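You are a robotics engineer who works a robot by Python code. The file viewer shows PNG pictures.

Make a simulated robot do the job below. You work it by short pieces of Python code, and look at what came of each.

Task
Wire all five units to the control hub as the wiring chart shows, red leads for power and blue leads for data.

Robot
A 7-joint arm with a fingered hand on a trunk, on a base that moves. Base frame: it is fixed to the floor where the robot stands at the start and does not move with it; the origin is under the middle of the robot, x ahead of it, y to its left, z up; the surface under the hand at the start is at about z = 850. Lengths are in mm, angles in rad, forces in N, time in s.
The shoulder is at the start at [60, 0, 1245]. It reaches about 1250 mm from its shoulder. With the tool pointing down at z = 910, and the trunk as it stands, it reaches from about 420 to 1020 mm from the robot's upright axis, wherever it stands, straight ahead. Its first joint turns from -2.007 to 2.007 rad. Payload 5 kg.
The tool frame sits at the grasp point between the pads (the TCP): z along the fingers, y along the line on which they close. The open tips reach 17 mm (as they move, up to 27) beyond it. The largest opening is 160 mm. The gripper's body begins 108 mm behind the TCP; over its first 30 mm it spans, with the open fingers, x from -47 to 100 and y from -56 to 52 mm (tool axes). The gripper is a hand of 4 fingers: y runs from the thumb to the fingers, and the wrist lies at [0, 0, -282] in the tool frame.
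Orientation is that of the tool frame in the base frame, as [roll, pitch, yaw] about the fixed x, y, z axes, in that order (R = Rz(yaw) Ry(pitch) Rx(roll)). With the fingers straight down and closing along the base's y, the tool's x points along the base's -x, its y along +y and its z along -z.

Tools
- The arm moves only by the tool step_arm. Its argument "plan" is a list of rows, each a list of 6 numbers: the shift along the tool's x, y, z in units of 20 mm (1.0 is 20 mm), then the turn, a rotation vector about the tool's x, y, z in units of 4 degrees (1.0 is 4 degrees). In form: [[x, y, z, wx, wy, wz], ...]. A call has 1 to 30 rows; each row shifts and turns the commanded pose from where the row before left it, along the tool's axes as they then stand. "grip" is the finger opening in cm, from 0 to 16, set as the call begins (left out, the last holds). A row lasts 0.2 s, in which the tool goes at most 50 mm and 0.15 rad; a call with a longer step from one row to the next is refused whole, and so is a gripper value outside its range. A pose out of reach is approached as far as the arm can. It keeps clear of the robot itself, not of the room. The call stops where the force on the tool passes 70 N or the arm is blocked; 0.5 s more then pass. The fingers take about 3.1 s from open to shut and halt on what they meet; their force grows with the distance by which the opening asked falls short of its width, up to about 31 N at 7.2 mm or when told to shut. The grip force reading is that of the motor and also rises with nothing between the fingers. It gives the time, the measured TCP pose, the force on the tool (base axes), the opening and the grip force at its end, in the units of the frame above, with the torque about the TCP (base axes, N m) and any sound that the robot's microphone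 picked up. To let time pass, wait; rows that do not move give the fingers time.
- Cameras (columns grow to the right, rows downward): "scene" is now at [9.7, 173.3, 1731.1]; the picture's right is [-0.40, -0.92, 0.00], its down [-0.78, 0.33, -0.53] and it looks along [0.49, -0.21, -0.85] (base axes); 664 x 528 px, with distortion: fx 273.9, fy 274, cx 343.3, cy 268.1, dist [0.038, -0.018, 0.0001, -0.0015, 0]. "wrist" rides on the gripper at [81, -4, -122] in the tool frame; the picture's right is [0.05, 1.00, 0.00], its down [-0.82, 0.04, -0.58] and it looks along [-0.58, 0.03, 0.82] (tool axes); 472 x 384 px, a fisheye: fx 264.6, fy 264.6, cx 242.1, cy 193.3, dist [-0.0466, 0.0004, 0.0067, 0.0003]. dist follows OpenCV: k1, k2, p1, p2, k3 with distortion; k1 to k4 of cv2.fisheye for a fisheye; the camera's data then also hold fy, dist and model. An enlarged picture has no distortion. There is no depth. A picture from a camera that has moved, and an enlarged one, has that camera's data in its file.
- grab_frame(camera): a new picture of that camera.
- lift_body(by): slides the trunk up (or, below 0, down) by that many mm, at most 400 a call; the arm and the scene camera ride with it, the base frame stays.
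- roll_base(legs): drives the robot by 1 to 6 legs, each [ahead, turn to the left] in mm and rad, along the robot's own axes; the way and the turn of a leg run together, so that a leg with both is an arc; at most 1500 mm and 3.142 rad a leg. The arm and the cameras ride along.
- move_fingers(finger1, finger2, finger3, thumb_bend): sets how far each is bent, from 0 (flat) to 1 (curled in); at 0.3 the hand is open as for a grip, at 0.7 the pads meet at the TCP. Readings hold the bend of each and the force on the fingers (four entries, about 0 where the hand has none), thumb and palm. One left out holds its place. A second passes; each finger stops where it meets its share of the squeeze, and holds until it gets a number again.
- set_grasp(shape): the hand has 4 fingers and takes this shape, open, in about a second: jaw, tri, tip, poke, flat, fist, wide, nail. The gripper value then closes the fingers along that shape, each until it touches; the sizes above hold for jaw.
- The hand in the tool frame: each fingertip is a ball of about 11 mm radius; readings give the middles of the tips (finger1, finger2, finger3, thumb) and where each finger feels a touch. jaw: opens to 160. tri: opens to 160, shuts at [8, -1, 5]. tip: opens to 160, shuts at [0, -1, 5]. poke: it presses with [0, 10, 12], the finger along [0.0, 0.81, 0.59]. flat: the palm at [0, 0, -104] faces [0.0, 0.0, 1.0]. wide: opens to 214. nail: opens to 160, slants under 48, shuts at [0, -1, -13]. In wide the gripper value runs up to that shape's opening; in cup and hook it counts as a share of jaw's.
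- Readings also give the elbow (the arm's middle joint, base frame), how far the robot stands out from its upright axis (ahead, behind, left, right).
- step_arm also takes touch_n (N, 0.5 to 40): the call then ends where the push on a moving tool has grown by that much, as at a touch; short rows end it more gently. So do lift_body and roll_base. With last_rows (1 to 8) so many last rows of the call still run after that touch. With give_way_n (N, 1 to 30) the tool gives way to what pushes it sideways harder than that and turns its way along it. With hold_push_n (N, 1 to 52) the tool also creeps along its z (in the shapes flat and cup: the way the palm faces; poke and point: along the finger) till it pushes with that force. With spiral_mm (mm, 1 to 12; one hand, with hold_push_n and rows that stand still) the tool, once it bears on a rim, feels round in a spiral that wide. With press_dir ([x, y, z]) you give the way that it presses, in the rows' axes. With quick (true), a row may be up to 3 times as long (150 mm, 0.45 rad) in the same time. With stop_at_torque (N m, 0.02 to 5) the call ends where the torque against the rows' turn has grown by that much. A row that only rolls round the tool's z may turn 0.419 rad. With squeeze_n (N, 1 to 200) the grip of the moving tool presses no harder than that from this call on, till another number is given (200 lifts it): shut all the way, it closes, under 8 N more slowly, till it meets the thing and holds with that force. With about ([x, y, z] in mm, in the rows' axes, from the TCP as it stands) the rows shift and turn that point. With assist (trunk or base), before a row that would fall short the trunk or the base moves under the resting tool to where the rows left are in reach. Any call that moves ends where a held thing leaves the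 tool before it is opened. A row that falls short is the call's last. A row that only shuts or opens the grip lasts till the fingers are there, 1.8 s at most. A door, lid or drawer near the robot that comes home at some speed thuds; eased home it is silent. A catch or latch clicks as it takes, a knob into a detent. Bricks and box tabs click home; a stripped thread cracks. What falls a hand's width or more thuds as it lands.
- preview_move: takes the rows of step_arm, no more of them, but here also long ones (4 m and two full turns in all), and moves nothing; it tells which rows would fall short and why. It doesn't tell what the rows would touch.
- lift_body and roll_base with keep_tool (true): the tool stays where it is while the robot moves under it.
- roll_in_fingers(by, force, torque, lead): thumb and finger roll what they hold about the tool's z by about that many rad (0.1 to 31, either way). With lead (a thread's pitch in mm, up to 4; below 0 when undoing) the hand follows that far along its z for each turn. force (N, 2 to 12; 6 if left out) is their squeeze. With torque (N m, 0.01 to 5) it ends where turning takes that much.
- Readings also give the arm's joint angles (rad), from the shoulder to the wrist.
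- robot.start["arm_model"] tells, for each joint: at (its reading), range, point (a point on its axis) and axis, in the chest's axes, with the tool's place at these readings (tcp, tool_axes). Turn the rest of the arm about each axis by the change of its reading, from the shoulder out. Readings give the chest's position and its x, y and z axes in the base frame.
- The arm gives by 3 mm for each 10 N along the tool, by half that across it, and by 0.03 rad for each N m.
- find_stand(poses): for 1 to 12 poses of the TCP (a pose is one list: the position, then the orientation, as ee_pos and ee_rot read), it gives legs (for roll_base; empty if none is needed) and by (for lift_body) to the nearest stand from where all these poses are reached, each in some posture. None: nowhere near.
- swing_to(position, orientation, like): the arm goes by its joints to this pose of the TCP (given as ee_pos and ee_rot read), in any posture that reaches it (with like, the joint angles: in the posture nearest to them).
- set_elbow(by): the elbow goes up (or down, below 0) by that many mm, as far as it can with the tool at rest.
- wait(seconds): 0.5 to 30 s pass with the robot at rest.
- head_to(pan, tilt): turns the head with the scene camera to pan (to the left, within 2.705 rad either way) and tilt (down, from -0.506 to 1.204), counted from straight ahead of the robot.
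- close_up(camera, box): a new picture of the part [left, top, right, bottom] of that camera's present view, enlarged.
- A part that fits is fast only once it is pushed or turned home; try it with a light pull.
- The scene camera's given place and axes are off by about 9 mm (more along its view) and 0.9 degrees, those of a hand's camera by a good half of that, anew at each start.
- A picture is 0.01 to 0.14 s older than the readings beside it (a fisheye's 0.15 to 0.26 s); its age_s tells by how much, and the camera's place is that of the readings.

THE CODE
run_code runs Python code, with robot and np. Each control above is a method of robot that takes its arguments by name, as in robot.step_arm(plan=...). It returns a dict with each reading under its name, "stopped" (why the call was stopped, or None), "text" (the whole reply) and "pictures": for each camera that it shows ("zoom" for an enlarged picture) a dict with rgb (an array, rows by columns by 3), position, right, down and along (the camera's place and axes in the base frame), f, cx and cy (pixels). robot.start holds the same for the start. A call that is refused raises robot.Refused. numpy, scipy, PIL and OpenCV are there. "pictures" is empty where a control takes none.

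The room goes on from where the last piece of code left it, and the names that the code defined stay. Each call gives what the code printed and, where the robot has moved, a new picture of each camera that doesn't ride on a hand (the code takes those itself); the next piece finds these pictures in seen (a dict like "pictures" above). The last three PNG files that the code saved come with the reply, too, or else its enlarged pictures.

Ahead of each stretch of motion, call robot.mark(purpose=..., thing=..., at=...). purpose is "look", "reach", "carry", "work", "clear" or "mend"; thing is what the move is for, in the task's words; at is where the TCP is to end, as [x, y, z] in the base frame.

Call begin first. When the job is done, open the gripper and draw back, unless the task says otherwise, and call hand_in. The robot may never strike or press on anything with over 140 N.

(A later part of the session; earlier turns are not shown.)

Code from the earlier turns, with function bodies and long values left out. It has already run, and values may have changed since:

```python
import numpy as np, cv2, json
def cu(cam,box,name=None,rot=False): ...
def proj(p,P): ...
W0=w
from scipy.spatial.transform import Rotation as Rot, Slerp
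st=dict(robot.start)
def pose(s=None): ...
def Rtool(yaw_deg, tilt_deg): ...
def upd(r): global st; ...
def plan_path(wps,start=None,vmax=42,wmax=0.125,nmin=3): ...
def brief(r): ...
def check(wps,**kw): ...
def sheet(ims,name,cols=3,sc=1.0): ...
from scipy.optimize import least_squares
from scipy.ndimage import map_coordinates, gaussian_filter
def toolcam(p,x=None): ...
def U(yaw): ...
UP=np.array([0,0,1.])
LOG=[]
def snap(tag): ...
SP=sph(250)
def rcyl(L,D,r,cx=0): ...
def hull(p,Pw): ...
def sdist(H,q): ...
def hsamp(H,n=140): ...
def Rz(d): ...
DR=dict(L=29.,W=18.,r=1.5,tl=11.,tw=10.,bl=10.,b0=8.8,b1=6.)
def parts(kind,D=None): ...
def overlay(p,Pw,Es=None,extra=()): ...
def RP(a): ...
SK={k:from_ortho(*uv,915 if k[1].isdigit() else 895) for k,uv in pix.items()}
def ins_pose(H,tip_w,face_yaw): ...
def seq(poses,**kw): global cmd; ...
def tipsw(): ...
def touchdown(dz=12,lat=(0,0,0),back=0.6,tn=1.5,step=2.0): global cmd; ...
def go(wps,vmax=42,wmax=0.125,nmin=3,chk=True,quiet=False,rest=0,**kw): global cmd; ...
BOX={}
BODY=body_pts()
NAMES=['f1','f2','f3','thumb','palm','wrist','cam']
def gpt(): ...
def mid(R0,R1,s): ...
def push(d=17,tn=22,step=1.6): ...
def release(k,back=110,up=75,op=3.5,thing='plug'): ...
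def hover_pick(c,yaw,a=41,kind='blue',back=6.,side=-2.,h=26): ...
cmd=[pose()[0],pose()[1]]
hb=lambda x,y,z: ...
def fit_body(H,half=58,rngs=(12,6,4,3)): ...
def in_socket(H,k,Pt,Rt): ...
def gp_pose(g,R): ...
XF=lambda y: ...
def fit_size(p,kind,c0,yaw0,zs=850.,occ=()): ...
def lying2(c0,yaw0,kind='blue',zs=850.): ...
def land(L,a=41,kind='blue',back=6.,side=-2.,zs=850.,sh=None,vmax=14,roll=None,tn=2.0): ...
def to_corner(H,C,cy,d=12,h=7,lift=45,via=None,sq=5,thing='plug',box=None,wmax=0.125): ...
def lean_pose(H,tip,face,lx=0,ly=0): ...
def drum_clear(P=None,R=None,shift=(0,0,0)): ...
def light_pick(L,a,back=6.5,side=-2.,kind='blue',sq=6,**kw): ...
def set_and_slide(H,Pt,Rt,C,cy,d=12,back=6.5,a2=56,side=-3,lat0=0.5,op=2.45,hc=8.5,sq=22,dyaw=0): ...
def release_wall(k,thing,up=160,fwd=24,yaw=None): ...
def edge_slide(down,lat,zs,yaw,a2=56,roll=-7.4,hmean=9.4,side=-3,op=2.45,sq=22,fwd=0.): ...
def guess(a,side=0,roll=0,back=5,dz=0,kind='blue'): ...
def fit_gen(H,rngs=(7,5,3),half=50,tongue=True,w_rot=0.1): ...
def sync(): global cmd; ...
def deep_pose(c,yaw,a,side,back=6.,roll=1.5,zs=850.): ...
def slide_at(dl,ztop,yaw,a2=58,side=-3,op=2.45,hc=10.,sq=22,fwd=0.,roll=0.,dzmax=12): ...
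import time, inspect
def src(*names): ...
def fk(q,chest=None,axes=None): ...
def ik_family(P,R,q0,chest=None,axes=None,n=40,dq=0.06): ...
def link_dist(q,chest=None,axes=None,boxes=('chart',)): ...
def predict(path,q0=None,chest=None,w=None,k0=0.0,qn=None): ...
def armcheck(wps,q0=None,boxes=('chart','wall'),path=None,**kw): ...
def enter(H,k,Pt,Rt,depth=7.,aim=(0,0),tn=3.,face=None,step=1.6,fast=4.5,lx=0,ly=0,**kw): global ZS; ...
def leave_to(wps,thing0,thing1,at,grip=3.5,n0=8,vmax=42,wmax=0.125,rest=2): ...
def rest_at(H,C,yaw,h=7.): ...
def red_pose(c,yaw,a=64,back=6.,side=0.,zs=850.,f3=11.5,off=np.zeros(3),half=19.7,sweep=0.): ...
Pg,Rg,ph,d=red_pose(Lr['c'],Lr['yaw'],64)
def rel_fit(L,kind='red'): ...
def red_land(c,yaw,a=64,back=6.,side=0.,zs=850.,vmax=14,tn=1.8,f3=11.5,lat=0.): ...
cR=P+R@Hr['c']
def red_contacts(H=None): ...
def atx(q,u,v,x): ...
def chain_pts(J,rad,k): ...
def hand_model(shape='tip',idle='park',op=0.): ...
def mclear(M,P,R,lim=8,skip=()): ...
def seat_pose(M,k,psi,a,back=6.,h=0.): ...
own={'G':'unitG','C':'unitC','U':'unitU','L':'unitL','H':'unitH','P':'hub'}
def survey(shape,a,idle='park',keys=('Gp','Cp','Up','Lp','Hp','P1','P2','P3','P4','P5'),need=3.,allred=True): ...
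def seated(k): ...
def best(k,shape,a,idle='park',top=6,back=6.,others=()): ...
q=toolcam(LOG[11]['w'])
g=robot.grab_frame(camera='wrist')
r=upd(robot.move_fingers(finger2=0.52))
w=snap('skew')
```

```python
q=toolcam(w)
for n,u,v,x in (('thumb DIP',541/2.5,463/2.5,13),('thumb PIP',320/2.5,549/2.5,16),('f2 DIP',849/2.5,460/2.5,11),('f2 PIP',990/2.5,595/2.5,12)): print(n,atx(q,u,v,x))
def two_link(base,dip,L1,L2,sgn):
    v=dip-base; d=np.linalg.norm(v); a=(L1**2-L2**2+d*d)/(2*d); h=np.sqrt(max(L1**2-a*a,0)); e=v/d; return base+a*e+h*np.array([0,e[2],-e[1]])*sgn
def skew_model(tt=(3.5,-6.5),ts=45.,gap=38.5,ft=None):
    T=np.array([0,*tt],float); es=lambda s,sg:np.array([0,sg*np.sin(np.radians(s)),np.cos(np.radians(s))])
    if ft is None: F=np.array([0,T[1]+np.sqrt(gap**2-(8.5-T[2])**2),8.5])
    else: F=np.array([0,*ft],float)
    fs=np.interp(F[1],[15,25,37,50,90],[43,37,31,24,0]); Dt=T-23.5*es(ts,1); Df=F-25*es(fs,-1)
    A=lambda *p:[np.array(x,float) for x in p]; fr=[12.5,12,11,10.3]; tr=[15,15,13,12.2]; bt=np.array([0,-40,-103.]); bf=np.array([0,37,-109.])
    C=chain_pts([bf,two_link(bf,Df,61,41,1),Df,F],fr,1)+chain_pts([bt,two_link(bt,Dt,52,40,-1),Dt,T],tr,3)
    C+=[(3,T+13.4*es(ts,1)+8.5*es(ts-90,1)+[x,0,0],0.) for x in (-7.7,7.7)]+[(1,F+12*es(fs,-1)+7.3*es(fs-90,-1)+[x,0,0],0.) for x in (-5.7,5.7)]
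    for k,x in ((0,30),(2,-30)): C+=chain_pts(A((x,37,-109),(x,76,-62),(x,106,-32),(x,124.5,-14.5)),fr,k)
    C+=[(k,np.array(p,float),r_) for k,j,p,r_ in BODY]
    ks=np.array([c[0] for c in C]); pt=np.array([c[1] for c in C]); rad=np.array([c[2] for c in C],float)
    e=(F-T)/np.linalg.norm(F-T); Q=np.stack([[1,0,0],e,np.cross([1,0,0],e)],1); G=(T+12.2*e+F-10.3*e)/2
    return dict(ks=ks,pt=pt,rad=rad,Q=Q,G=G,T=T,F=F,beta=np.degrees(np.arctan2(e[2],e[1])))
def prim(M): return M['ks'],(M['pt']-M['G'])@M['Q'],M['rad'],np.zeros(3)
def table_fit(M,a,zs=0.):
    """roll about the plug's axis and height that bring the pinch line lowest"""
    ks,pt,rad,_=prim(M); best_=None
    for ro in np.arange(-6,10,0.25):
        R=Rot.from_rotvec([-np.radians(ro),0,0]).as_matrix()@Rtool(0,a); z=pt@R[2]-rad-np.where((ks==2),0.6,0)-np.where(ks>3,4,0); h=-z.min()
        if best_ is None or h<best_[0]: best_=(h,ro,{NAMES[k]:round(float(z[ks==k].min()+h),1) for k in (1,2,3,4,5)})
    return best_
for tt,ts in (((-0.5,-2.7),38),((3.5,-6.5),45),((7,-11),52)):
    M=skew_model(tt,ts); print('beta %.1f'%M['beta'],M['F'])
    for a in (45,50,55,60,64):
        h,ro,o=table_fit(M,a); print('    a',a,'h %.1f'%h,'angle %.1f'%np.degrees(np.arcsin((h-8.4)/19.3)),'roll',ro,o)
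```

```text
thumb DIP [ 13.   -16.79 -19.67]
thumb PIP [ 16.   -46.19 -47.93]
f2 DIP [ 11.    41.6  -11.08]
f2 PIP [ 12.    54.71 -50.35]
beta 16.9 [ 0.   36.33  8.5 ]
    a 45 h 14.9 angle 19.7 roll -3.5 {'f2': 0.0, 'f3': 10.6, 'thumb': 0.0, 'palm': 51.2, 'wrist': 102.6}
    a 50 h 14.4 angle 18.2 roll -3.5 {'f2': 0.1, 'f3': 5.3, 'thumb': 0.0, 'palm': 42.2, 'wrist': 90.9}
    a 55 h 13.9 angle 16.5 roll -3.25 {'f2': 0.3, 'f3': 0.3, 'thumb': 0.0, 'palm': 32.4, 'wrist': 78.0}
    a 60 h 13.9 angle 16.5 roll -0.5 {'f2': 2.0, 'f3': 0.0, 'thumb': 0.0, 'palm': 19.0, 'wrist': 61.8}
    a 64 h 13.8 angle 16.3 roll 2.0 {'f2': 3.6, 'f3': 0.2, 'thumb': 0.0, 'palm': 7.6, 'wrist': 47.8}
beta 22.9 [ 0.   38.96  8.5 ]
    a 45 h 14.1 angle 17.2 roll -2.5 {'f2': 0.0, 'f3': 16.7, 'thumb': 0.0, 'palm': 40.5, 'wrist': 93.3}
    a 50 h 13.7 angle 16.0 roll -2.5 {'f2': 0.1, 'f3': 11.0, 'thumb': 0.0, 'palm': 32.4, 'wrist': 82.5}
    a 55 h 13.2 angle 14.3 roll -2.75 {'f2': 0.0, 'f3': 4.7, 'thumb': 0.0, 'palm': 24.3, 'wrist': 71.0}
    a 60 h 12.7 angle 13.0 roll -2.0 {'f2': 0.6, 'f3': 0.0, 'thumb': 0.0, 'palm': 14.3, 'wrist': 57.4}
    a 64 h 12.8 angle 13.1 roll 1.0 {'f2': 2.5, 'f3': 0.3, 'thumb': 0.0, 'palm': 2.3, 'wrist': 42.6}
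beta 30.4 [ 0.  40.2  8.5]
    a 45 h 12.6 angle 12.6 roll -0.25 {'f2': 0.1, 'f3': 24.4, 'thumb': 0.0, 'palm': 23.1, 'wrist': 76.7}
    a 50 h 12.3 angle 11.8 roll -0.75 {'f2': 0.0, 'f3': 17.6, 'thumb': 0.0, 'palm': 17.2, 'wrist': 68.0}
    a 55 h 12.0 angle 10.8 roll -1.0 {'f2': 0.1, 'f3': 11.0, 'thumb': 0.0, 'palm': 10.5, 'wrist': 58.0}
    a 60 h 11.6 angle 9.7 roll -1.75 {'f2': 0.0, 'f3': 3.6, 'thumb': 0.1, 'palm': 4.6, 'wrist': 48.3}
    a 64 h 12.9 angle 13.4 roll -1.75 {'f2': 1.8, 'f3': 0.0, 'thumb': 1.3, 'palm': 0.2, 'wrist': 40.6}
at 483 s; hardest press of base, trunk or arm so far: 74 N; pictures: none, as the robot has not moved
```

```python
def bestM(k,M,a,top=4,back=6.,others=(),h=0.):
    Mp=prim(M); B0=dict(BOX); res=[]
    for j in others: seated(j)
    for psi in range(-125,235,5):
        o=mclear(Mp,*seat_pose(Mp,k,psi,a,back,h),lim=14)
        o={n:v for n,v in o.items() if not (n.split('/')[0] in ('f2','thumb') and n.split('/')[1]==own[k[0]] and v>3)}
        res.append((min(list(o.values())+[14]),psi,dict(sorted(o.items(),key=lambda x:x[1])[:3])))
    BOX.clear(); BOX.update(B0); runs=[]
    for r in res:
        if r[0]>=3:
            if runs and r[1]-runs[-1][-1][1]==5: runs[-1].append(r)
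            else: runs.append([r])
    print(' ',k,[(ru[0][1],ru[-1][1],max(x[0] for x in ru)) for ru in runs] or max(res,key=lambda r:r[0]))
    return res
REDS=('Gp','Cp','Up','Lp','Hp','P1','P2','P3','P4','P5')
for tt,ts,a in (((3.5,-6.5),45,60),((7,-11),52,58)):
    M=skew_model(tt,ts); print('beta %.1f'%M['beta'],a)
    for k in REDS: bestM(k,M,a,others=[j for j in REDS if j!=k])
```

```text
beta 22.9 60
  Gp [(-50, 15, 7.6), (130, 140, 4.5)]
  Cp [(-85, -60, 8.9), (-35, -30, 5.9), (20, 25, 4.3), (90, 140, 11.1)]
  Up (2.7, -30, {'thumb/motor': 2.7, 'cam/bootP2': 4.1, 'f2/plugUd': 5.7})
  Lp [(-80, -55, 10.1), (20, 20, 4.0), (95, 110, 10.2)]
  Hp [(-35, -20, 5.8), (20, 30, 4.6)]
  P1 [(-55, 155, 14), (205, 210, 5.9)]
  P2 [(-25, -25, 3.5), (25, 155, 14), (205, 210, 5.9)]
  P3 [(-25, -25, 3.5), (25, 155, 14), (205, 210, 5.9)]
  P4 [(-25, -25, 3.5), (25, 155, 14), (205, 210, 5.9)]
  P5 [(-125, -120, 8.5), (-25, -25, 3.5), (25, 230, 14)]
beta 30.4 58
  Gp [(-45, 20, 8.5), (115, 140, 4.2)]
  Cp [(-90, -85, 4.9), (-65, -65, 7.3), (-40, -40, 4.6), (20, 30, 5.1), (90, 140, 12.7)]
  Up (0.5, 140, {'f2/motor': 0.5, 'thumb/plugUd': 3.4, 'f1/bootCd': 9.1})
  Lp [(-85, -85, 3.1), (-65, -65, 7.8), (20, 25, 4.2), (95, 105, 7.1)]
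  Hp [(-35, -25, 7.0), (20, 30, 6.0)]
  P1 [(-60, 150, 14)]
  P2 [(25, 150, 14)]
  P3 [(30, 150, 14)]
  P4 [(30, 125, 14), (145, 150, 8.4)]
  P5 [(-125, -125, 4.5), (30, 105, 14), (145, 230, 14)]
at 483 s; hardest press of base, trunk or arm so far: 74 N; pictures: none, as the robot has not moved
```

```python
def skew_pose(M,c,yaw,a,back=6.5,lat=1.5,zs=850.,side=0.):
    h,ro,_=table_fit(M,a); Rp=Rot.from_rotvec(-np.radians(ro)*U(yaw)).as_matrix()@Rtool(yaw+side,a); R=Rp@M['Q'].T
    g=np.array(c)*[1,1,0]-back*U(yaw)+UP*(zs+h)+lat*U(yaw+side+90)
    return g-R@M['G'],R
def MT(M): return M['ks'],M['pt'],M['rad'],M['G']
def mclear_path(M,wps,lim=12,skip=(),path=None,**kw):
    out={}; path=plan_path(wps,**kw) if path is None else path
    for i,(p,R) in enumerate(path):
        for k,m in mclear(MT(M),p,R,lim,skip).items():
            if k not in out or m<out[k][0]: out[k]=(m,'%d/%d'%(i+1,len(path)))
    return out
MS=skew_model((3.5,-6.5),45); sync()
Pg,Rg=skew_pose(MS,cR,173.8,60); print(Pg,Pg+Rg@[0,0,-282],mclear(MT(MS),Pg,Rg,lim=40))
wps=[(Pg+22*UP,Rg)]; print(check(wps+[(Pg,Rg)]),mclear_path(MS,wps,lim=14)); qq=armcheck(wps+[(Pg,Rg)],boxes=('chart','wall','table','hub','post2','post1'))
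```

```text
[413.83 391.31 859.79] [626.07 262.36 993.4 ] {'f2/table': 0.6, 'f3/table': 0.6, 'thumb/table': 0.0, 'palm/table': 18.3}
every row is in reach {}
arm axis distances {'wdrum/table': (112, '5/5'), 'wdrum/post2': (53, '5/5'), 'wdrum/post1': (80, '5/5'), 'fore/post2': (102, '5/5'), 'fore/post1': (129, '5/5')} end q [ 0.1   1.58  0.68  1.57 -0.01  0.9  -0.96] elbow [ 560.  -22. 1353.]
at 483 s; hardest press of base, trunk or arm so far: 74 N; pictures: scene
```

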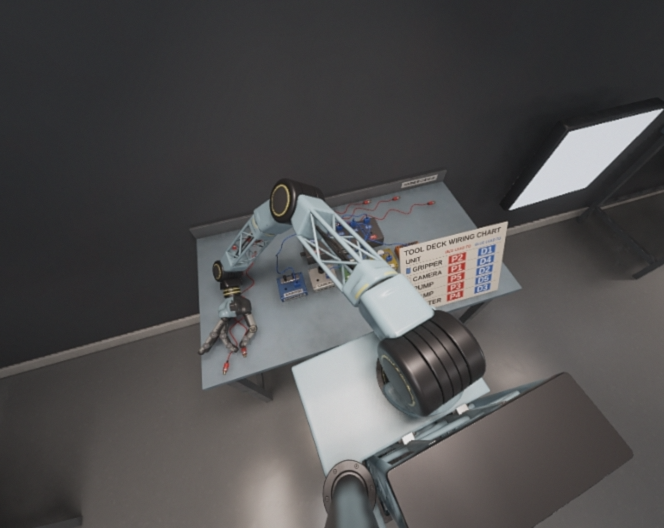

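```python
r=upd(robot.move_fingers(finger2=0.51,thumb_bend=0.785)); print(r['bend'],r['fingertips'])
Pg,Rg=skew_pose(MS,cR,173.8,58); wps=[(Pg+22*UP,Rg)]; qq=armcheck(wps+[(Pg,Rg)],boxes=('chart','hub','post2','post1'))
robot.mark(purpose='reach',thing="red power lead for the gripper, near plug",at=[float(v) for v in Pg])
r=go(wps,vmax=20,rest=2,squeeze_n=10); print(r['fingertips'])
w=snap('skew hover'); sheet([w],'a.png',1,2.5)
```

```text
[0.0, 0.59, 0.01, 0.78] [[30.1, 125.9, -15.9], [-0.3, 32.5, 7.1], [-30.5, 124.5, -14.3], [-0.4, 2.7, -4.5]]
arm axis distances {'wdrum/post2': (61, '5/5'), 'wdrum/post1': (87, '5/5'), 'fore/post2': (110, '5/5')} end q [ 0.09  1.56  0.67  1.6  -0.02  0.87 -0.95] elbow [ 561.  -18. 1363.]
t 485.9 stop None pos [415.8, 390.4, 880.7] F [-0.25, -0.19, 0.18] T [-0.01, -0.04, 0.03] q [0.099, 1.52, 0.682, 1.632, -0.012, 0.867, -0.941]
   bend [0.0, 0.51, 0.01, 0.78] ff [0.1, 0.0, 0.1, 0.0, 0.0, 0.0] tips [-0.1, 48.3, 6.1] [-0.1, 2.5, -4.4] err [ 1.84 -0.85 -1.24] [-0.12 -0.29  0.29]
   >> joints allow a turn about the tool's z of: [4.712, -2.443]
   >> hardest press of base, trunk or arm so far: 74 N
   >> stops so far: 1
[[29.8, 129.3, -18.8], [-0.1, 48.3, 6.1], [-30.5, 124.5, -14.3], [-0.1, 2.5, -4.4]]
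at 486 s; hardest press of base, trunk or arm so far: 74 N; pictures: scene, a.png
```

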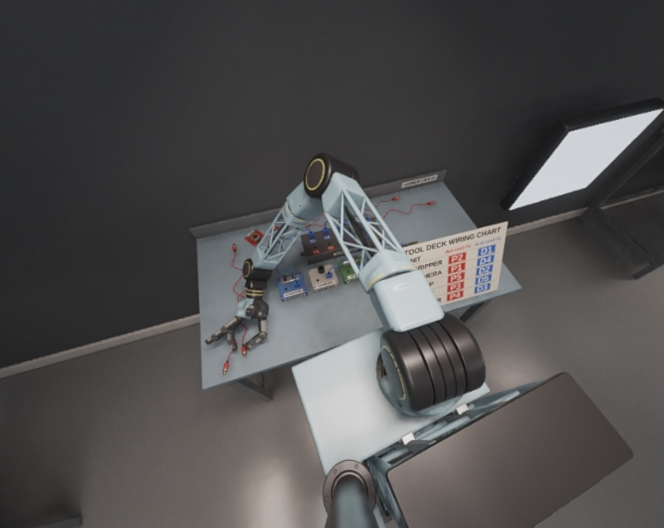

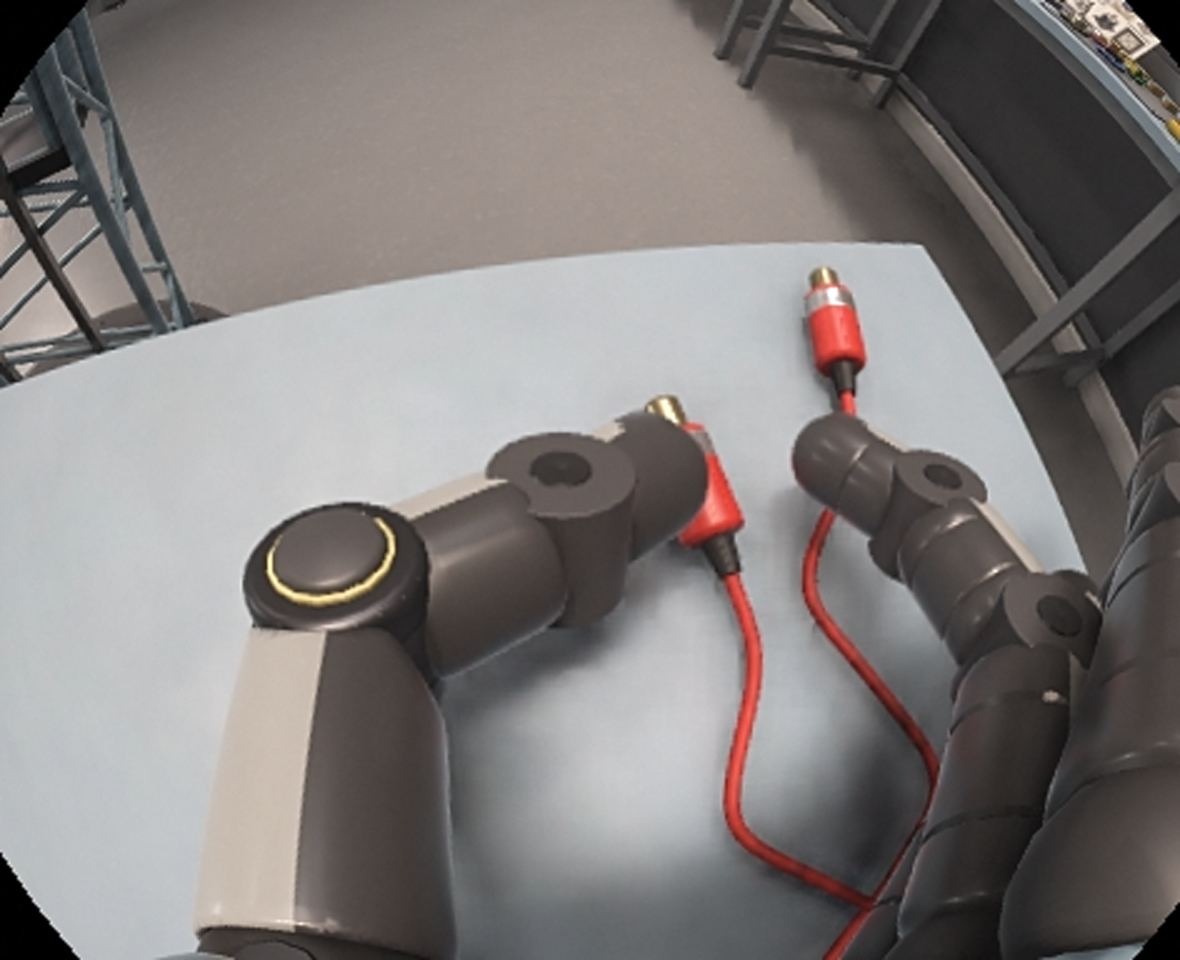

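```python
r=upd(robot.move_fingers(finger2=0.50,thumb_bend=0.82)); print(r['bend'],r['fingertips'])
w=snap('skew hover'); z=cu('wrist',[190,130,350,290]); sheet([w,z],'a.png',2,1.6)
```

```text
[0.0, 0.5, 0.01, 0.82] [[29.8, 129.3, -18.8], [0.0, 49.5, 6.2], [-30.5, 124.5, -14.3], [0.6, 9.0, -8.6]]
at 487 s; hardest press of base, trunk or arm so far: 74 N; pictures: scene, a.png
```

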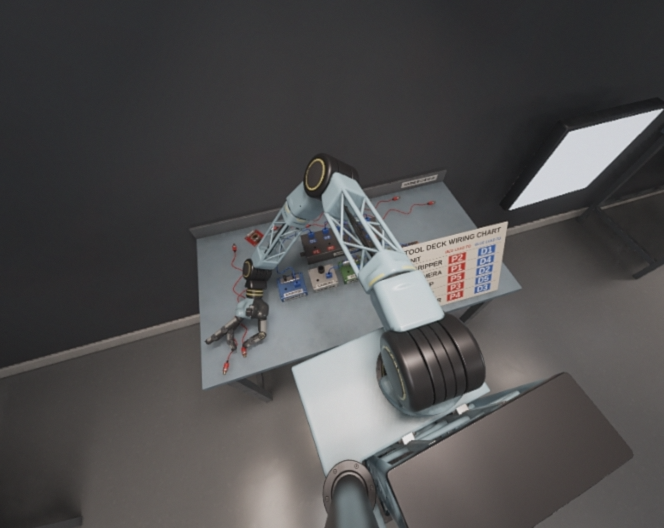

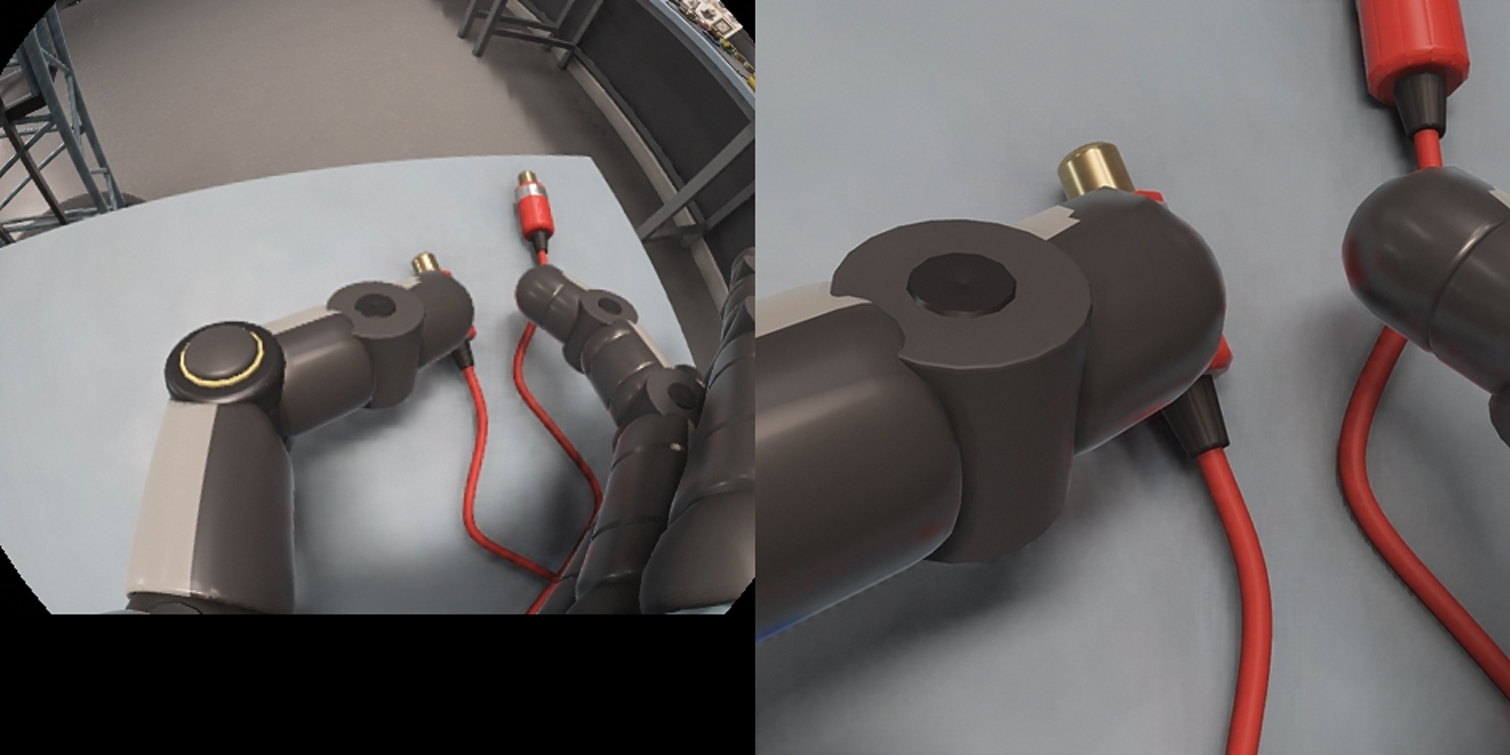

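```python
q=toolcam(w); print('thumb DIP',atx(q,375/1.6,305/1.6,13),'PIP',atx(q,222/1.6,351/1.6,16),'f2 DIP',atx(q,609/1.6,306/1.6,11),'PIP',atx(q,684/1.6,396/1.6,12))
def finger_occ(q,tips=None,ts=None):
    t=np.array(st['fingertips']) if tips is None else tips; ts=np.interp(t[3][1],[-30,-13,-2,9],[22,33,39,48]) if ts is None else ts; fs=np.interp(t[1][1],[15,25,37,50,90],[43,41,36,30,0])
    Dt=t[3]-23.5*np.array([0,np.sin(np.radians(ts)),np.cos(np.radians(ts))]); Df=t[1]-25*np.array([0,-np.sin(np.radians(fs)),np.cos(np.radians(fs))])
    nl=t[3]+14*np.array([0,np.sin(np.radians(ts-32)),np.cos(np.radians(ts-32))])
    return [hull(q,np.vstack([SP*12.8+t[3],SP*12.8+Dt,[nl+[7,0,0],nl-[7,0,0]]])),hull(q,np.vstack([SP*10.8+t[1],SP*10.8+Df]))]
def col_edges(p,Hh,im,rng,occ,n,mode):
    q_,nn=hsamp(Hh,n); out=[]; h,w_=im.shape[:2]; s=np.arange(-rng-4,rng+2.01,0.5)
    for qi,ni in zip(q_,nn):
        if any(sdist(O,qi[None])[0]<m for O,m in occ): continue
        pts=qi+s[:,None]*ni
        if pts.min()<0 or pts[:,0].max()>w_-1 or pts[:,1].max()>h-1: continue
        col=np.stack([map_coordinates(im[...,j],[pts[:,1],pts[:,0]],order=1) for j in range(3)],1); lum=col.mean(1)
        if mode=='red':
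            c=(col[:,0]-(col[:,1]+col[:,2])/2)/(lum+25); hi=np.median(c[:6]); lo=np.median(c[-4:])
            if hi<0.3 or hi-lo<0.25: continue
            f=np.stack([col[:,0]-col[:,1]],1)
        elif mode=='brass': f=np.stack([col[:,0]-col[:,1],(col[:,1]-col[:,2])*1.3,lum*0.6],1)
        else: f=lum[:,None]
        g=np.linalg.norm(np.gradient(f,axis=0),axis=1); pk=[k for k in range(8,len(s)-3) if g[k]>=g[k-1] and g[k]>g[k+1] and g[k]>max(1.2,(0.3 if mode=='brass' else 0.55)*g[8:-3].max())]
        if not pk: continue
        k=pk[-1] if mode!='dark' else pk[int(np.argmax(g[pk]))]
        d=(g[k-1]-g[k+1])/(2*(g[k-1]-2*g[k]+g[k+1])); out.append(qi+ni*(s[k]+0.5*d))
    return np.array(out).reshape(-1,2)
def fit_red(H,rngs=(9,6,4,3),half=46,prior=None,occ_on=True,wpos=0.04,wrot=0.08,z=None,nose=True):
    """plug pose in the tool frame; prior(c,R) gives extra residuals"""
    PP=parts('red'); c0,R0=H['c'],H['R']; u,v=proj(toolcam(W0),c0)[0]; u=np.clip(u,half,472-half); v=np.clip(v,half,384-half)
    z=cu('wrist',[int(u-half),int(v-half),int(u-half)+2*half,int(v-half)+2*half]) if z is None else z; q=toolcam(z); im=gaussian_filter(np.asarray(z['rgb']).astype(float),(0.7,0.7,0)); occ=finger_occ(q) if occ_on else []; x=np.zeros(5)
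    ring=rcyl(8,DR['W'],0.1,DR['L']/2-6)
    def M(x):
        R=R0@Rot.from_rotvec(np.radians([0,x[3],x[4]])).as_matrix(); return [P_@R.T+c0+x[:3] for P_ in PP],c0+x[:3],R
    for rng in rngs:
        Pw,c,R=M(x); Hh=[hull(q,P_) for P_ in Pw]; oc=[(O,3+0.3*rng) for O in occ]
        Es=[col_edges(q,Hh[0],im,rng,oc+[(Hh[1],3),(Hh[2],3)],130,'red'),col_edges(q,Hh[1],im,rng,oc+[(Hh[0],3)],70,'brass') if nose else np.zeros((0,2)),col_edges(q,Hh[2],im,rng,oc+[(Hh[0],4)],50,'dark')]
        def res(x):
            Pw,c,R=M(x); return np.concatenate([sdist(hull(q,P_),E)*wt for P_,E,wt in zip(Pw,Es,(1,1,0.6)) if len(E)]+[x[:3]*wpos,x[3:]*wrot]+([np.array(prior(c,R))] if prior else []))
        f=least_squares(res,x,loss='soft_l1',f_scale=0.6); x=f.x
    Pw,c,R=M(x); tip=c+R[:,0]*(DR['L']/2+DR['tl'])
    print('red: c',c,'tip',tip,'axis',R[:,0],'med %.2f'%np.median(abs(f.fun)),[len(E) for E in Es])
    return dict(c=c,R=R,tip=tip,kind='red',im=overlay(q,Pw,Es,occ),z=z)
def red_on_table(c0,yaw0,zs=850.,**kw):
    """lying plug in the frame of the pose readings"""
    P,R=pose(); R0=R.T@Rz(yaw0); cw=np.r_[c0[:2],zs+DR['W']/2]
    Hq=fit_red(dict(c=R.T@(cw-P),R=R0),prior=lambda c,Rp:[((P+R@c)[2]-cw[2])*1.0,np.degrees((R@Rp[:,0])[2])*1.0],**kw)
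    cw=P+R@Hq['c']; ax=R@Hq['R'][:,0]; yaw=np.degrees(np.arctan2(ax[1],ax[0])); yaw=yaw0+(yaw-yaw0+180)%360-180
    print('   lying at',cw,'yaw %.1f pitch %.1f'%(yaw,np.degrees(np.arcsin(ax[2])))); return cw,yaw,Hq
c2,y2,Hq=red_on_table(cR,173.8); sheet([Hq['im']],'a.png',1,1.6)
```

```text
thumb DIP [ 13.    -9.12 -23.23] PIP [ 16.   -42.15 -47.4 ] f2 DIP [ 11.    63.82 -15.71] PIP [ 12.    69.14 -56.98]
red: c [-19.13  18.46  21.35] tip [-6.36  9.86 40.66] axis [ 0.52 -0.35  0.78] med 0.36 [13, 37, 31]
   lying at [417.88 414.46 856.54] yaw 175.1 pitch -1.1
at 487 s; hardest press of base, trunk or arm so far: 74 N; pictures: a.png
```

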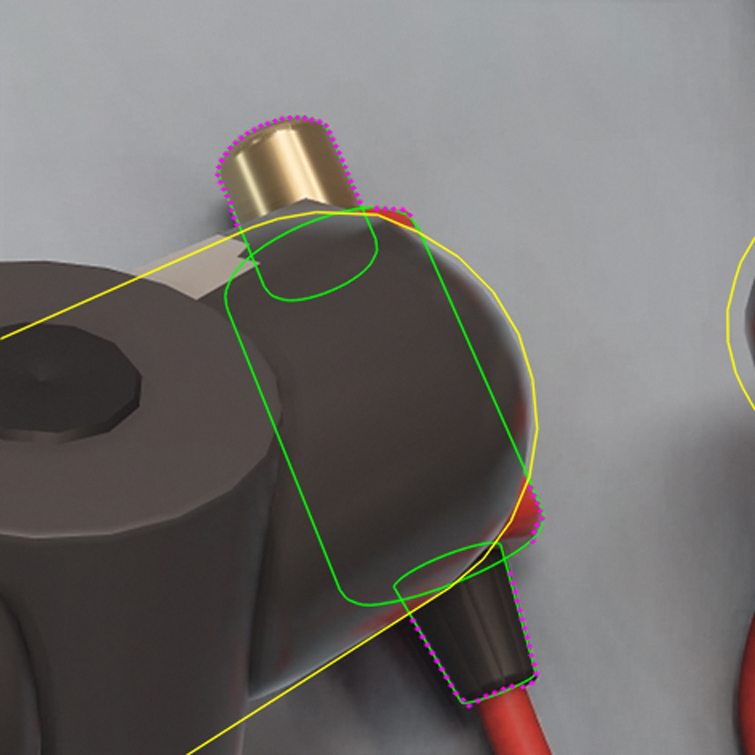

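```python
def skew_model(tt=(9.,-8.6),ts=51.,gap=38.5,fz=6.3,ft=None):
    T=np.array([0,*tt],float); es=lambda s,sg:np.array([0,sg*np.sin(np.radians(s)),np.cos(np.radians(s))])
    F=np.array([0,T[1]+np.sqrt(gap**2-(fz-T[2])**2),fz]) if ft is None else np.array([0,*ft],float)
    fs=np.interp(F[1],[15,25,37,50,90],[43,41,37,33,0]); Dt=T-23.3*es(ts,1); Df=F-25.5*es(fs,-1)
    A=lambda *p:[np.array(x,float) for x in p]; fr=[12.5,12,11,10.3]; tr=[15,15,13,12.2]; bt=np.array([0,-40,-103.]); bf=np.array([0,37,-109.])
    C=chain_pts([bf,two_link(bf,Df,61,41,1),Df,F],fr,1)+chain_pts([bt,two_link(bt,Dt,55,41,-1),Dt,T],tr,3)
    C+=[(3,T+13.4*es(ts,1)+8.5*es(ts-90,1)+[x,0,0],0.) for x in (-7.7,7.7)]+[(1,F+12*es(fs,-1)+7.3*es(fs-90,-1)+[x,0,0],0.) for x in (-5.7,5.7)]
    C+=[(3,Dt+[x,0,0],9.) for x in (-5,5)]
    for k,x in ((0,30),(2,-30)): C+=chain_pts(A((x,37,-109),(x,76,-62),(x,106,-32),(x,124.5,-14.5)),fr,k)
    C+=[(k,np.array(p,float),r_) for k,j,p,r_ in BODY]
    ks=np.array([c[0] for c in C]); pt=np.array([c[1] for c in C]); rad=np.array([c[2] for c in C],float)
    e=(F-T)/np.linalg.norm(F-T); Q=np.stack([[1,0,0],e,np.cross([1,0,0],e)],1); G=(T+12.2*e+F-10.3*e)/2
    return dict(ks=ks,pt=pt,rad=rad,Q=Q,G=G,T=T,F=F,beta=np.degrees(np.arctan2(e[2],e[1])))
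MS=skew_model(); print(MS['beta'],MS['G'],[ (a,table_fit(MS,a)) for a in (55,58,60)])
def skew_land(c,yaw,a=58,back=6.5,lat=1.6,zs=850.,vmax=12,tn=1.6,side=0.,arm=True):
    sync(); Pg,Rg=skew_pose(MS,c,yaw,a,back,lat,zs,side); print('clearance',mclear(MT(MS),Pg,Rg,lim=10,skip=('table',)))
    r=seq(plan_path([(Pg+4.5*UP,Rg)],vmax=vmax,nmin=3))
    if r['stopped']: return None
    e=(pose()[0]-cmd[0])*[1,1,0]; e=e*min(1,2.5/max(np.linalg.norm(e),1e-6))
    r=touchdown(10,lat=-e,back=0.1,step=1.7,tn=tn); dz=pose()[0][2]-Pg[2]; print('height over plan %.1f'%dz,(tipsw()-[0,0,zs])[:,2],'xy err',(pose()[0]-Pg)[:2]); return dz
cL=c2+(np.r_[0,0,858.4]-c2*[0,0,1])[2]*0+0; cL=(c2+cR)/2; print(cL)
dz=skew_land(cL,174.5,58)
w=snap('landed'); c3,y3,Hq=red_on_table(cL,174.5); sheet([w,Hq['im']],'a.png',2); print('thumb/finger in plug frame',[(tipsw()[i]-c3)@Rz(y3) for i in (3,1)])
```

```text
22.768765939999707 [ 0.   27.63 -0.78] [(55, (np.float64(12.878192539066868), np.float64(-1.5), {'f2': 0.0, 'f3': 4.0, 'thumb': 0.0, 'palm': 19.7, 'wrist': 66.7})), (58, (np.float64(12.550676644525366), np.float64(-1.75), {'f2': 0.0, 'f3': 0.2, 'thumb': 0.0, 'palm': 15.1, 'wrist': 59.8})), (60, (np.float64(12.543778720026928), np.float64(-0.5), {'f2': 0.8, 'f3': 0.0, 'thumb': 0.0, 'palm': 9.6, 'wrist': 53.0}))]
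[417.   414.08 857.36]
clearance {}
t 488.0 stop None pos [410.8, 388.6, 862.5] F [0.7, 0.6, 0.7] T [-0.02, -0.04, -0.01] q [0.099, 1.56, 0.677, 1.604, -0.024, 0.874, -0.972]
   bend [0.0, 0.5, 0.01, 0.82] ff [0.0, 0.0, 0.0, 0.0, 0.0, 0.0] tips [0.0, 49.5, 6.2] [0.6, 9.0, -8.6] err [-0.46  1.04  0.73] [ 0.22 -0.12 -0.14]
   >> joints allow a turn about the tool's z of: [4.712, -2.269]
   >> hardest press of base, trunk or arm so far: 74 N
   >> stops so far: 1
t 489.9 stop None pos [411.2, 386.1, 858.5] F [1.0, 0.4, 3.9] T [0.04, -0.02, -0.03] q [0.099, 1.569, 0.674, 1.595, -0.026, 0.876, -0.976]
   bend [0.0, 0.5, 0.01, 0.81] ff [0.0, 0.0, 0.0, 0.0, 3.3, 0.0] tips [0.0, 49.5, 6.2] [-0.9, 7.3, -7.2] err [0. 0. 0.] [ 0.21 -0.23 -0.14]
   >> touch: [-, -, -, [-6.9, 10.7, 7.0]]
   >> joints allow a turn about the tool's z of: [4.712, -2.269]
   >> a touch in row 5; it went on from row 7
   >> hardest press of base, trunk or arm so far: 74 N
   >> stops so far: 1
height over plan 1.2 [66.63 14.39 12.51 12.68] xy err [-0.06 -1.46]
red: c [-0.8  26.09  8.1 ] tip [11.89 17.72 27.56] axis [ 0.51 -0.34  0.79] med 0.36 [48, 39, 32]
   lying at [416.52 412.91 858.5 ] yaw 174.8 pitch -1.3
thumb/finger in plug frame [array([-5.64, 23.19,  4.17]), array([ -8.89, -20.94,   5.88])]
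at 490 s; hardest press of base, trunk or arm so far: 74 N; pictures: scene, a.png
```

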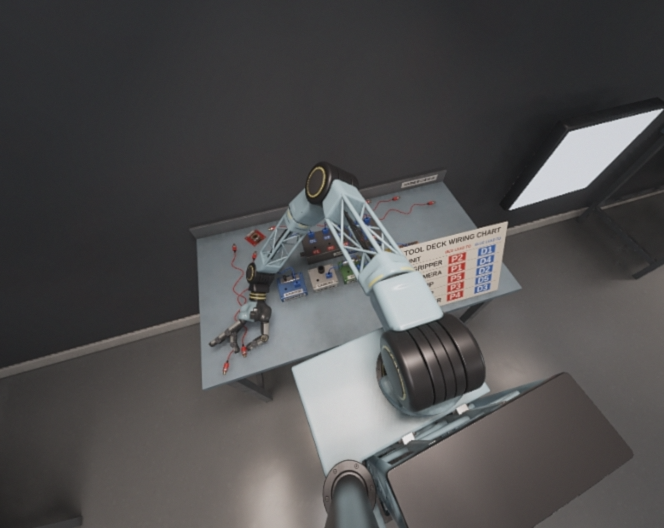

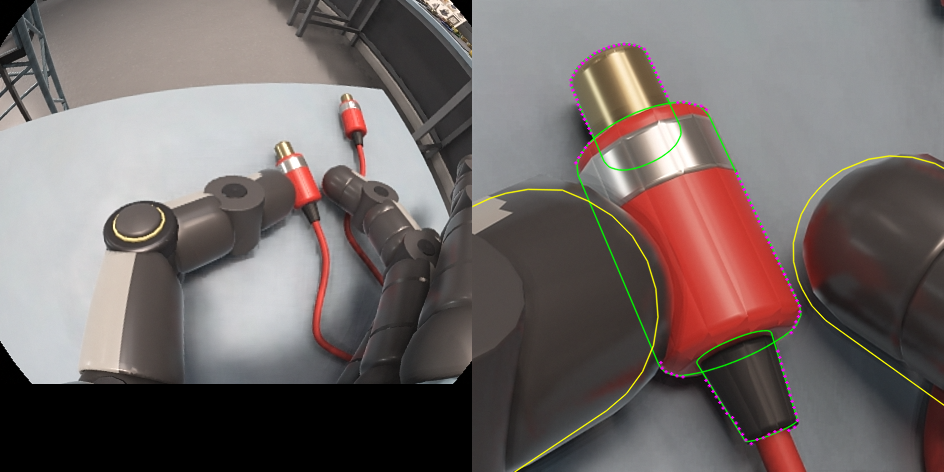

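```python
r=upd(robot.move_fingers(finger2=0.64)); brief(r); print((tipsw()-[0,0,850])[:,2])
H=fit_red(Hq); red_contacts(H); sheet([snap('closed'),H['im']],'a.png',2)
```

```text
t 491.2 stop None pos [411.5, 385.4, 857.8] F [0.49, 0.34, 2.42] T [0.05, -0.06, 0.01] q [0.101, 1.569, 0.674, 1.597, -0.028, 0.874, -0.976]
   bend [0.0, 0.54, 0.01, 0.81] ff [0.1, 2.0, 0.0, 0.0, 3.6, 0.0] tips [0.7, 42.3, 7.1] [-0.6, 9.4, -8.3] err [ 0.3 -0.7 -0.7] [ 0.21 -0.23 -0.14]
   >> touch: [-, [-2.3, 33.9, 6.2], -, [-4.9, 14.6, 2.8]]
   >> hardest press of base, trunk or arm so far: 74 N
   >> stops so far: 1
[65.93 12.52 11.81 13.16]
red: c [-1.93 26.73  9.96] tip [15.26 16.93 24.74] axis [ 0.7 -0.4  0.6] med 0.38 [4, 23, 8]
contact (off-centre deg, axial deg, dist) [(25.5, 4.5, 9.0), (42.7, 7.0, 13.0)] forces 2.0 3.6 span 36.3 opening 109.0
   offset d 8.0 back 4.6
at 491 s; hardest press of base, trunk or arm so far: 74 N; pictures: scene, a.png
```

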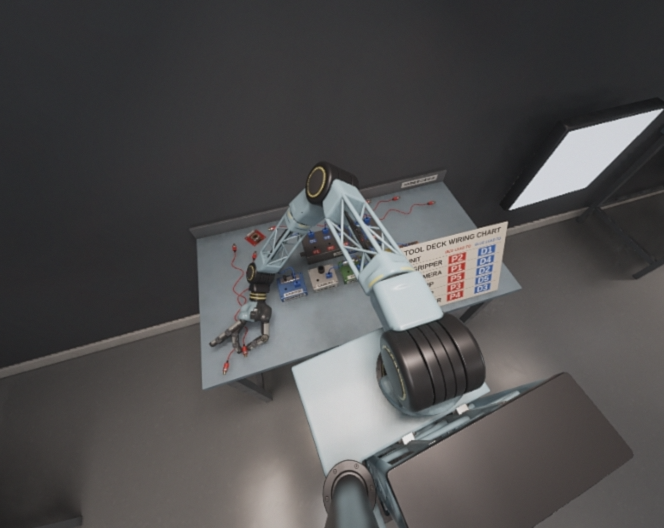

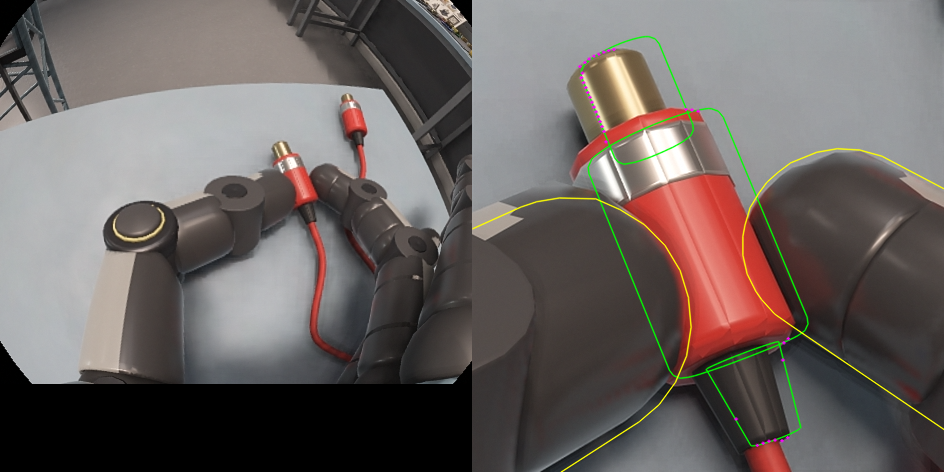

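```python
def skew_guess(a=58,back=6.5,d=4.3):
    t=np.array(st['fingertips']); e=MS['Q'][:,1]; G=(t[3]+12.2*e+t[1]-10.3*e)/2; G[0]=0; R=MS['Q']@RP(a); return dict(kind='red',R=R,c=G+R@[back,0,-d])
def red_held(H=None,**kw):
    H=fit_red(skew_guess() if H is None else H,rngs=(16,10,6,4,3),**kw); Rp=MS['Q'].T@H['R']
    # keep the plug's z axis square to the pinch line
    ax=H['R'][:,0]; y=-MS['Q'][:,1]; y=y-ax*(y@ax); y/=np.linalg.norm(y); H['R']=np.stack([ax,y,np.cross(ax,y)],1)
    print('   a %.1f side %.1f'%(np.degrees(np.arctan2(Rp[2,0],Rp[0,0])),np.degrees(np.arcsin(Rp[1,0])))); red_contacts(H); return H
H=red_held(); sheet([H['im']],'a.png',1,1.5)
```

```text
red: c [-0.18 23.84  6.31] tip [12.4  15.88 26.01] axis [ 0.51 -0.32  0.8 ] med 0.32 [26, 39, 29]
   a 59.4 side 0.7
contact (off-centre deg, axial deg, dist) [(24.6, 3.0, 9.0), (37.9, 22.6, 13.0)] forces 2.0 3.6 span 36.3 opening 109.0
   offset d 3.9 back 6.0
at 491 s; hardest press of base, trunk or arm so far: 74 N; pictures: a.png
```

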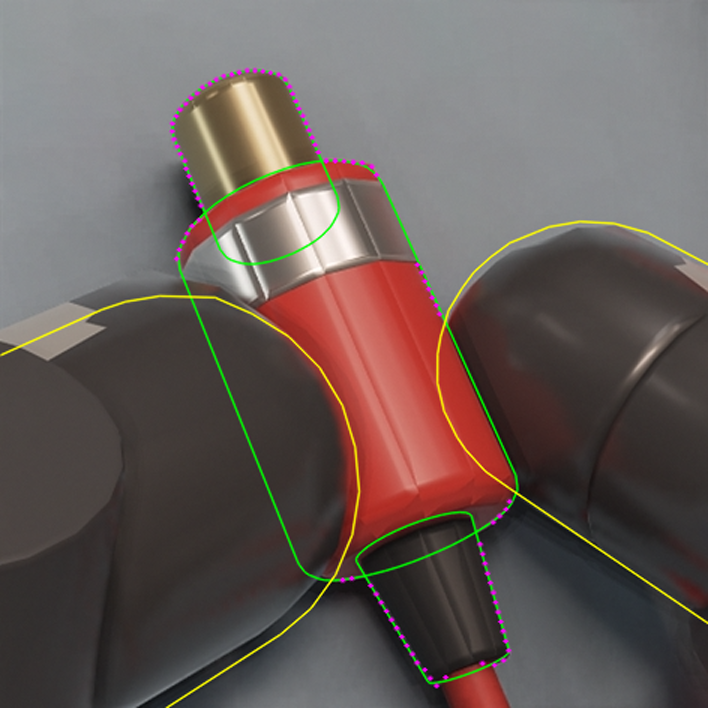

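```python
sync(); P0=cmd[0].copy(); R0=cmd[1]
robot.mark(purpose='carry',thing="red power lead for the gripper, plug for the gripper's power socket",at=[float(v) for v in ins_pose(H,SK['Gp']-10.7*UP,135)[0]])
r=seq([(P0+UP*1,R0),(P0+UP*6,R0),(P0+UP*16+[2,-2,0],R0),(P0+UP*26+[5,-6,0],R0),(P0+UP*26+[5,-6,0],R0)])
H=red_held(H); sheet([snap('lifted'),H['im']],'a.png',2)
```

```text
t 492.4 stop None pos [416.3, 380.9, 882.3] F [0.5, 0.1, 0.3] T [0.03, 0.0, 0.02] q [0.12, 1.527, 0.684, 1.63, -0.019, 0.89, -0.965]
   bend [0.0, 0.54, 0.01, 0.83] ff [0.0, 3.3, 0.0, 0.0, 2.9, 0.0] tips [0.3, 41.1, 7.7] [0.8, 10.0, -8.7] err [-0.2  1.5 -1.5] [-0.03  0.47  0.15]
   >> touch: [-, [-0.5, 34.2, 3.5], -, [-1.7, 18.2, -1.3]]
   >> joints allow a turn about the tool's z of: [4.712, -2.443]
   >> hardest press of base, trunk or arm so far: 74 N
   >> stops so far: 1
red: c [-0.95 24.12  7.54] tip [15.34 14.41 23.37] axis [ 0.66 -0.39  0.64] med 0.71 [2, 21, 36]
   a 48.4 side -6.6
contact (off-centre deg, axial deg, dist) [(2.5, -3.6, 8.1), (18.3, -0.6, 11.3)] forces 3.3 2.9 span 35.2 opening 107.5
   offset d 6.2 back 4.7
at 492 s; hardest press of base, trunk or arm so far: 74 N; pictures: scene, a.png
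```

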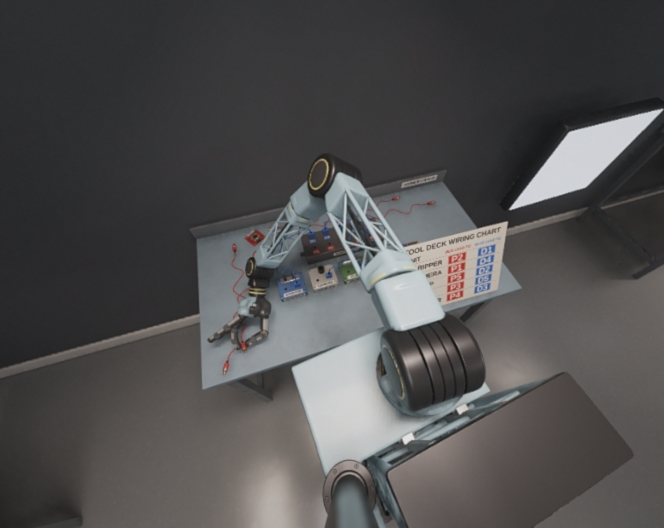

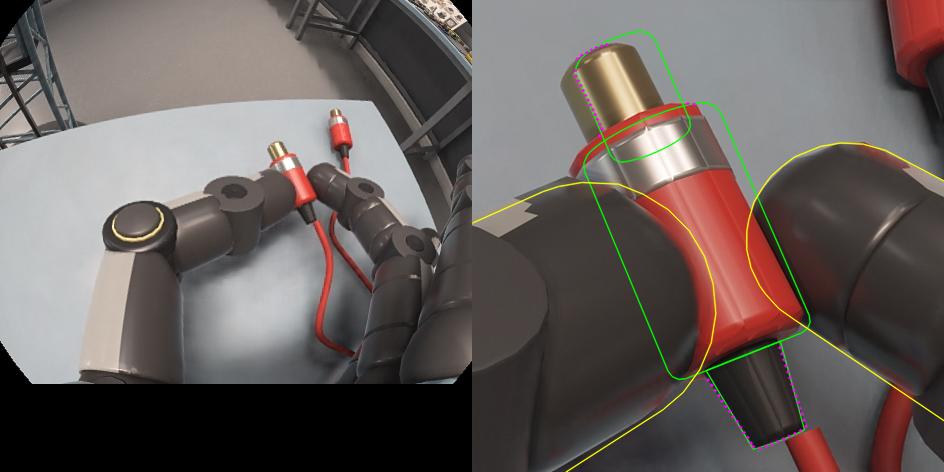

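```python
import io, contextlib
def red_score(H,z):
    q=toolcam(z); im=np.asarray(z['rgb']).astype(float); lum=im.mean(2); cr=(im[...,0]-(im[...,1]+im[...,2])/2)/(lum+25); red=(cr>0.45)&(im[...,0]>1.6*im[...,1])
    Pw=[P_@H['R'].T+H['c'] for P_ in parts('red')]; mk=lambda Hh:cv2.fillConvexPoly(np.zeros(lum.shape,np.uint8),np.round(Hh).astype(np.int32),1)>0
    mb,mn=mk(hull(q,Pw[0])),mk(hull(q,Pw[1])); band=(cv2.dilate((mb|mn).astype(np.uint8),np.ones((31,31),np.uint8))>0)&~mb&~mn&~(cv2.dilate(mk(hull(q,Pw[2])).astype(np.uint8),np.ones((25,25),np.uint8))>0)
    return (red&band).sum()
def red_multi(H0,z=None,half=46,starts=None,**kw):
    u,v=proj(toolcam(W0),H0['c'])[0]; z=cu('wrist',[int(u-half),int(v-half),int(u-half)+2*half,int(v-half)+2*half]) if z is None else z; res=[]
    for dy,ry,rz in starts or ((0,0,0),(-2,0,0),(2,0,0),(0,0,6),(0,0,-6),(0,-7,0),(0,7,0),(-2,0,5),(2,0,-5)):
        R=H0['R']@Rot.from_rotvec(np.radians([0,ry,rz])).as_matrix(); Hs=dict(c=H0['c']+H0['R'][:,1]*dy,R=R)
        with contextlib.redirect_stdout(io.StringIO()):
            try: Hf=fit_red(Hs,rngs=(14,8,5,3),z=z,**kw)
            except Exception as e: continue
        res.append((Hf['inl']-red_score(Hf,z)/12.,Hf))
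    res.sort(key=lambda r:-r[0]); Hf=res[0][1]; print('red: c',Hf['c'],'tip',Hf['tip'],'scores',[round(r[0]) for r in res],'tips of next',[r[1]['tip'].round(1).tolist() for r in res[1:3]]); return Hf
s_=inspect.getsource(fit_red).replace("return dict(c=c,R=R,tip=tip,kind='red',","return dict(inl=float(np.exp(-f.fun[:sum(len(E) for E in Es)]**2/1.0).sum()),c=c,R=R,tip=tip,kind='red',"); exec(s_)
def red_held(H=None,**kw):
    H=red_multi(skew_guess() if H is None else H,**kw); Rp=MS['Q'].T@H['R']
    ax=H['R'][:,0]; y=-MS['Q'][:,1]; y=y-ax*(y@ax); y/=np.linalg.norm(y); H['R']=np.stack([ax,y,np.cross(ax,y)],1)
    print('   a %.1f side %.1f'%(np.degrees(np.arctan2(Rp[2,0],Rp[0,0])),np.degrees(np.arcsin(Rp[1,0])))); red_contacts(H); return H
t0=time.time(); H=red_held(); print(time.time()-t0); sheet([H['im']],'a.png',1,1.5)
```

```text
red: c [-0.3  22.62  6.1 ] tip [12.7  13.01 24.77] scores [76, 74, 3, 3, 3, -33, -81, -117, -222] tips of next [[12.7, 13.0, 24.7], [15.3, 14.4, 23.3]]
   a 58.2 side -3.8
contact (off-centre deg, axial deg, dist) [(3.6, -6.4, 8.1), (17.6, 5.5, 11.3)] forces 3.3 2.9 span 35.2 opening 107.5
   offset d 4.5 back 5.7
3.030402660369873
at 492 s; hardest press of base, trunk or arm so far: 74 N; pictures: a.png
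```

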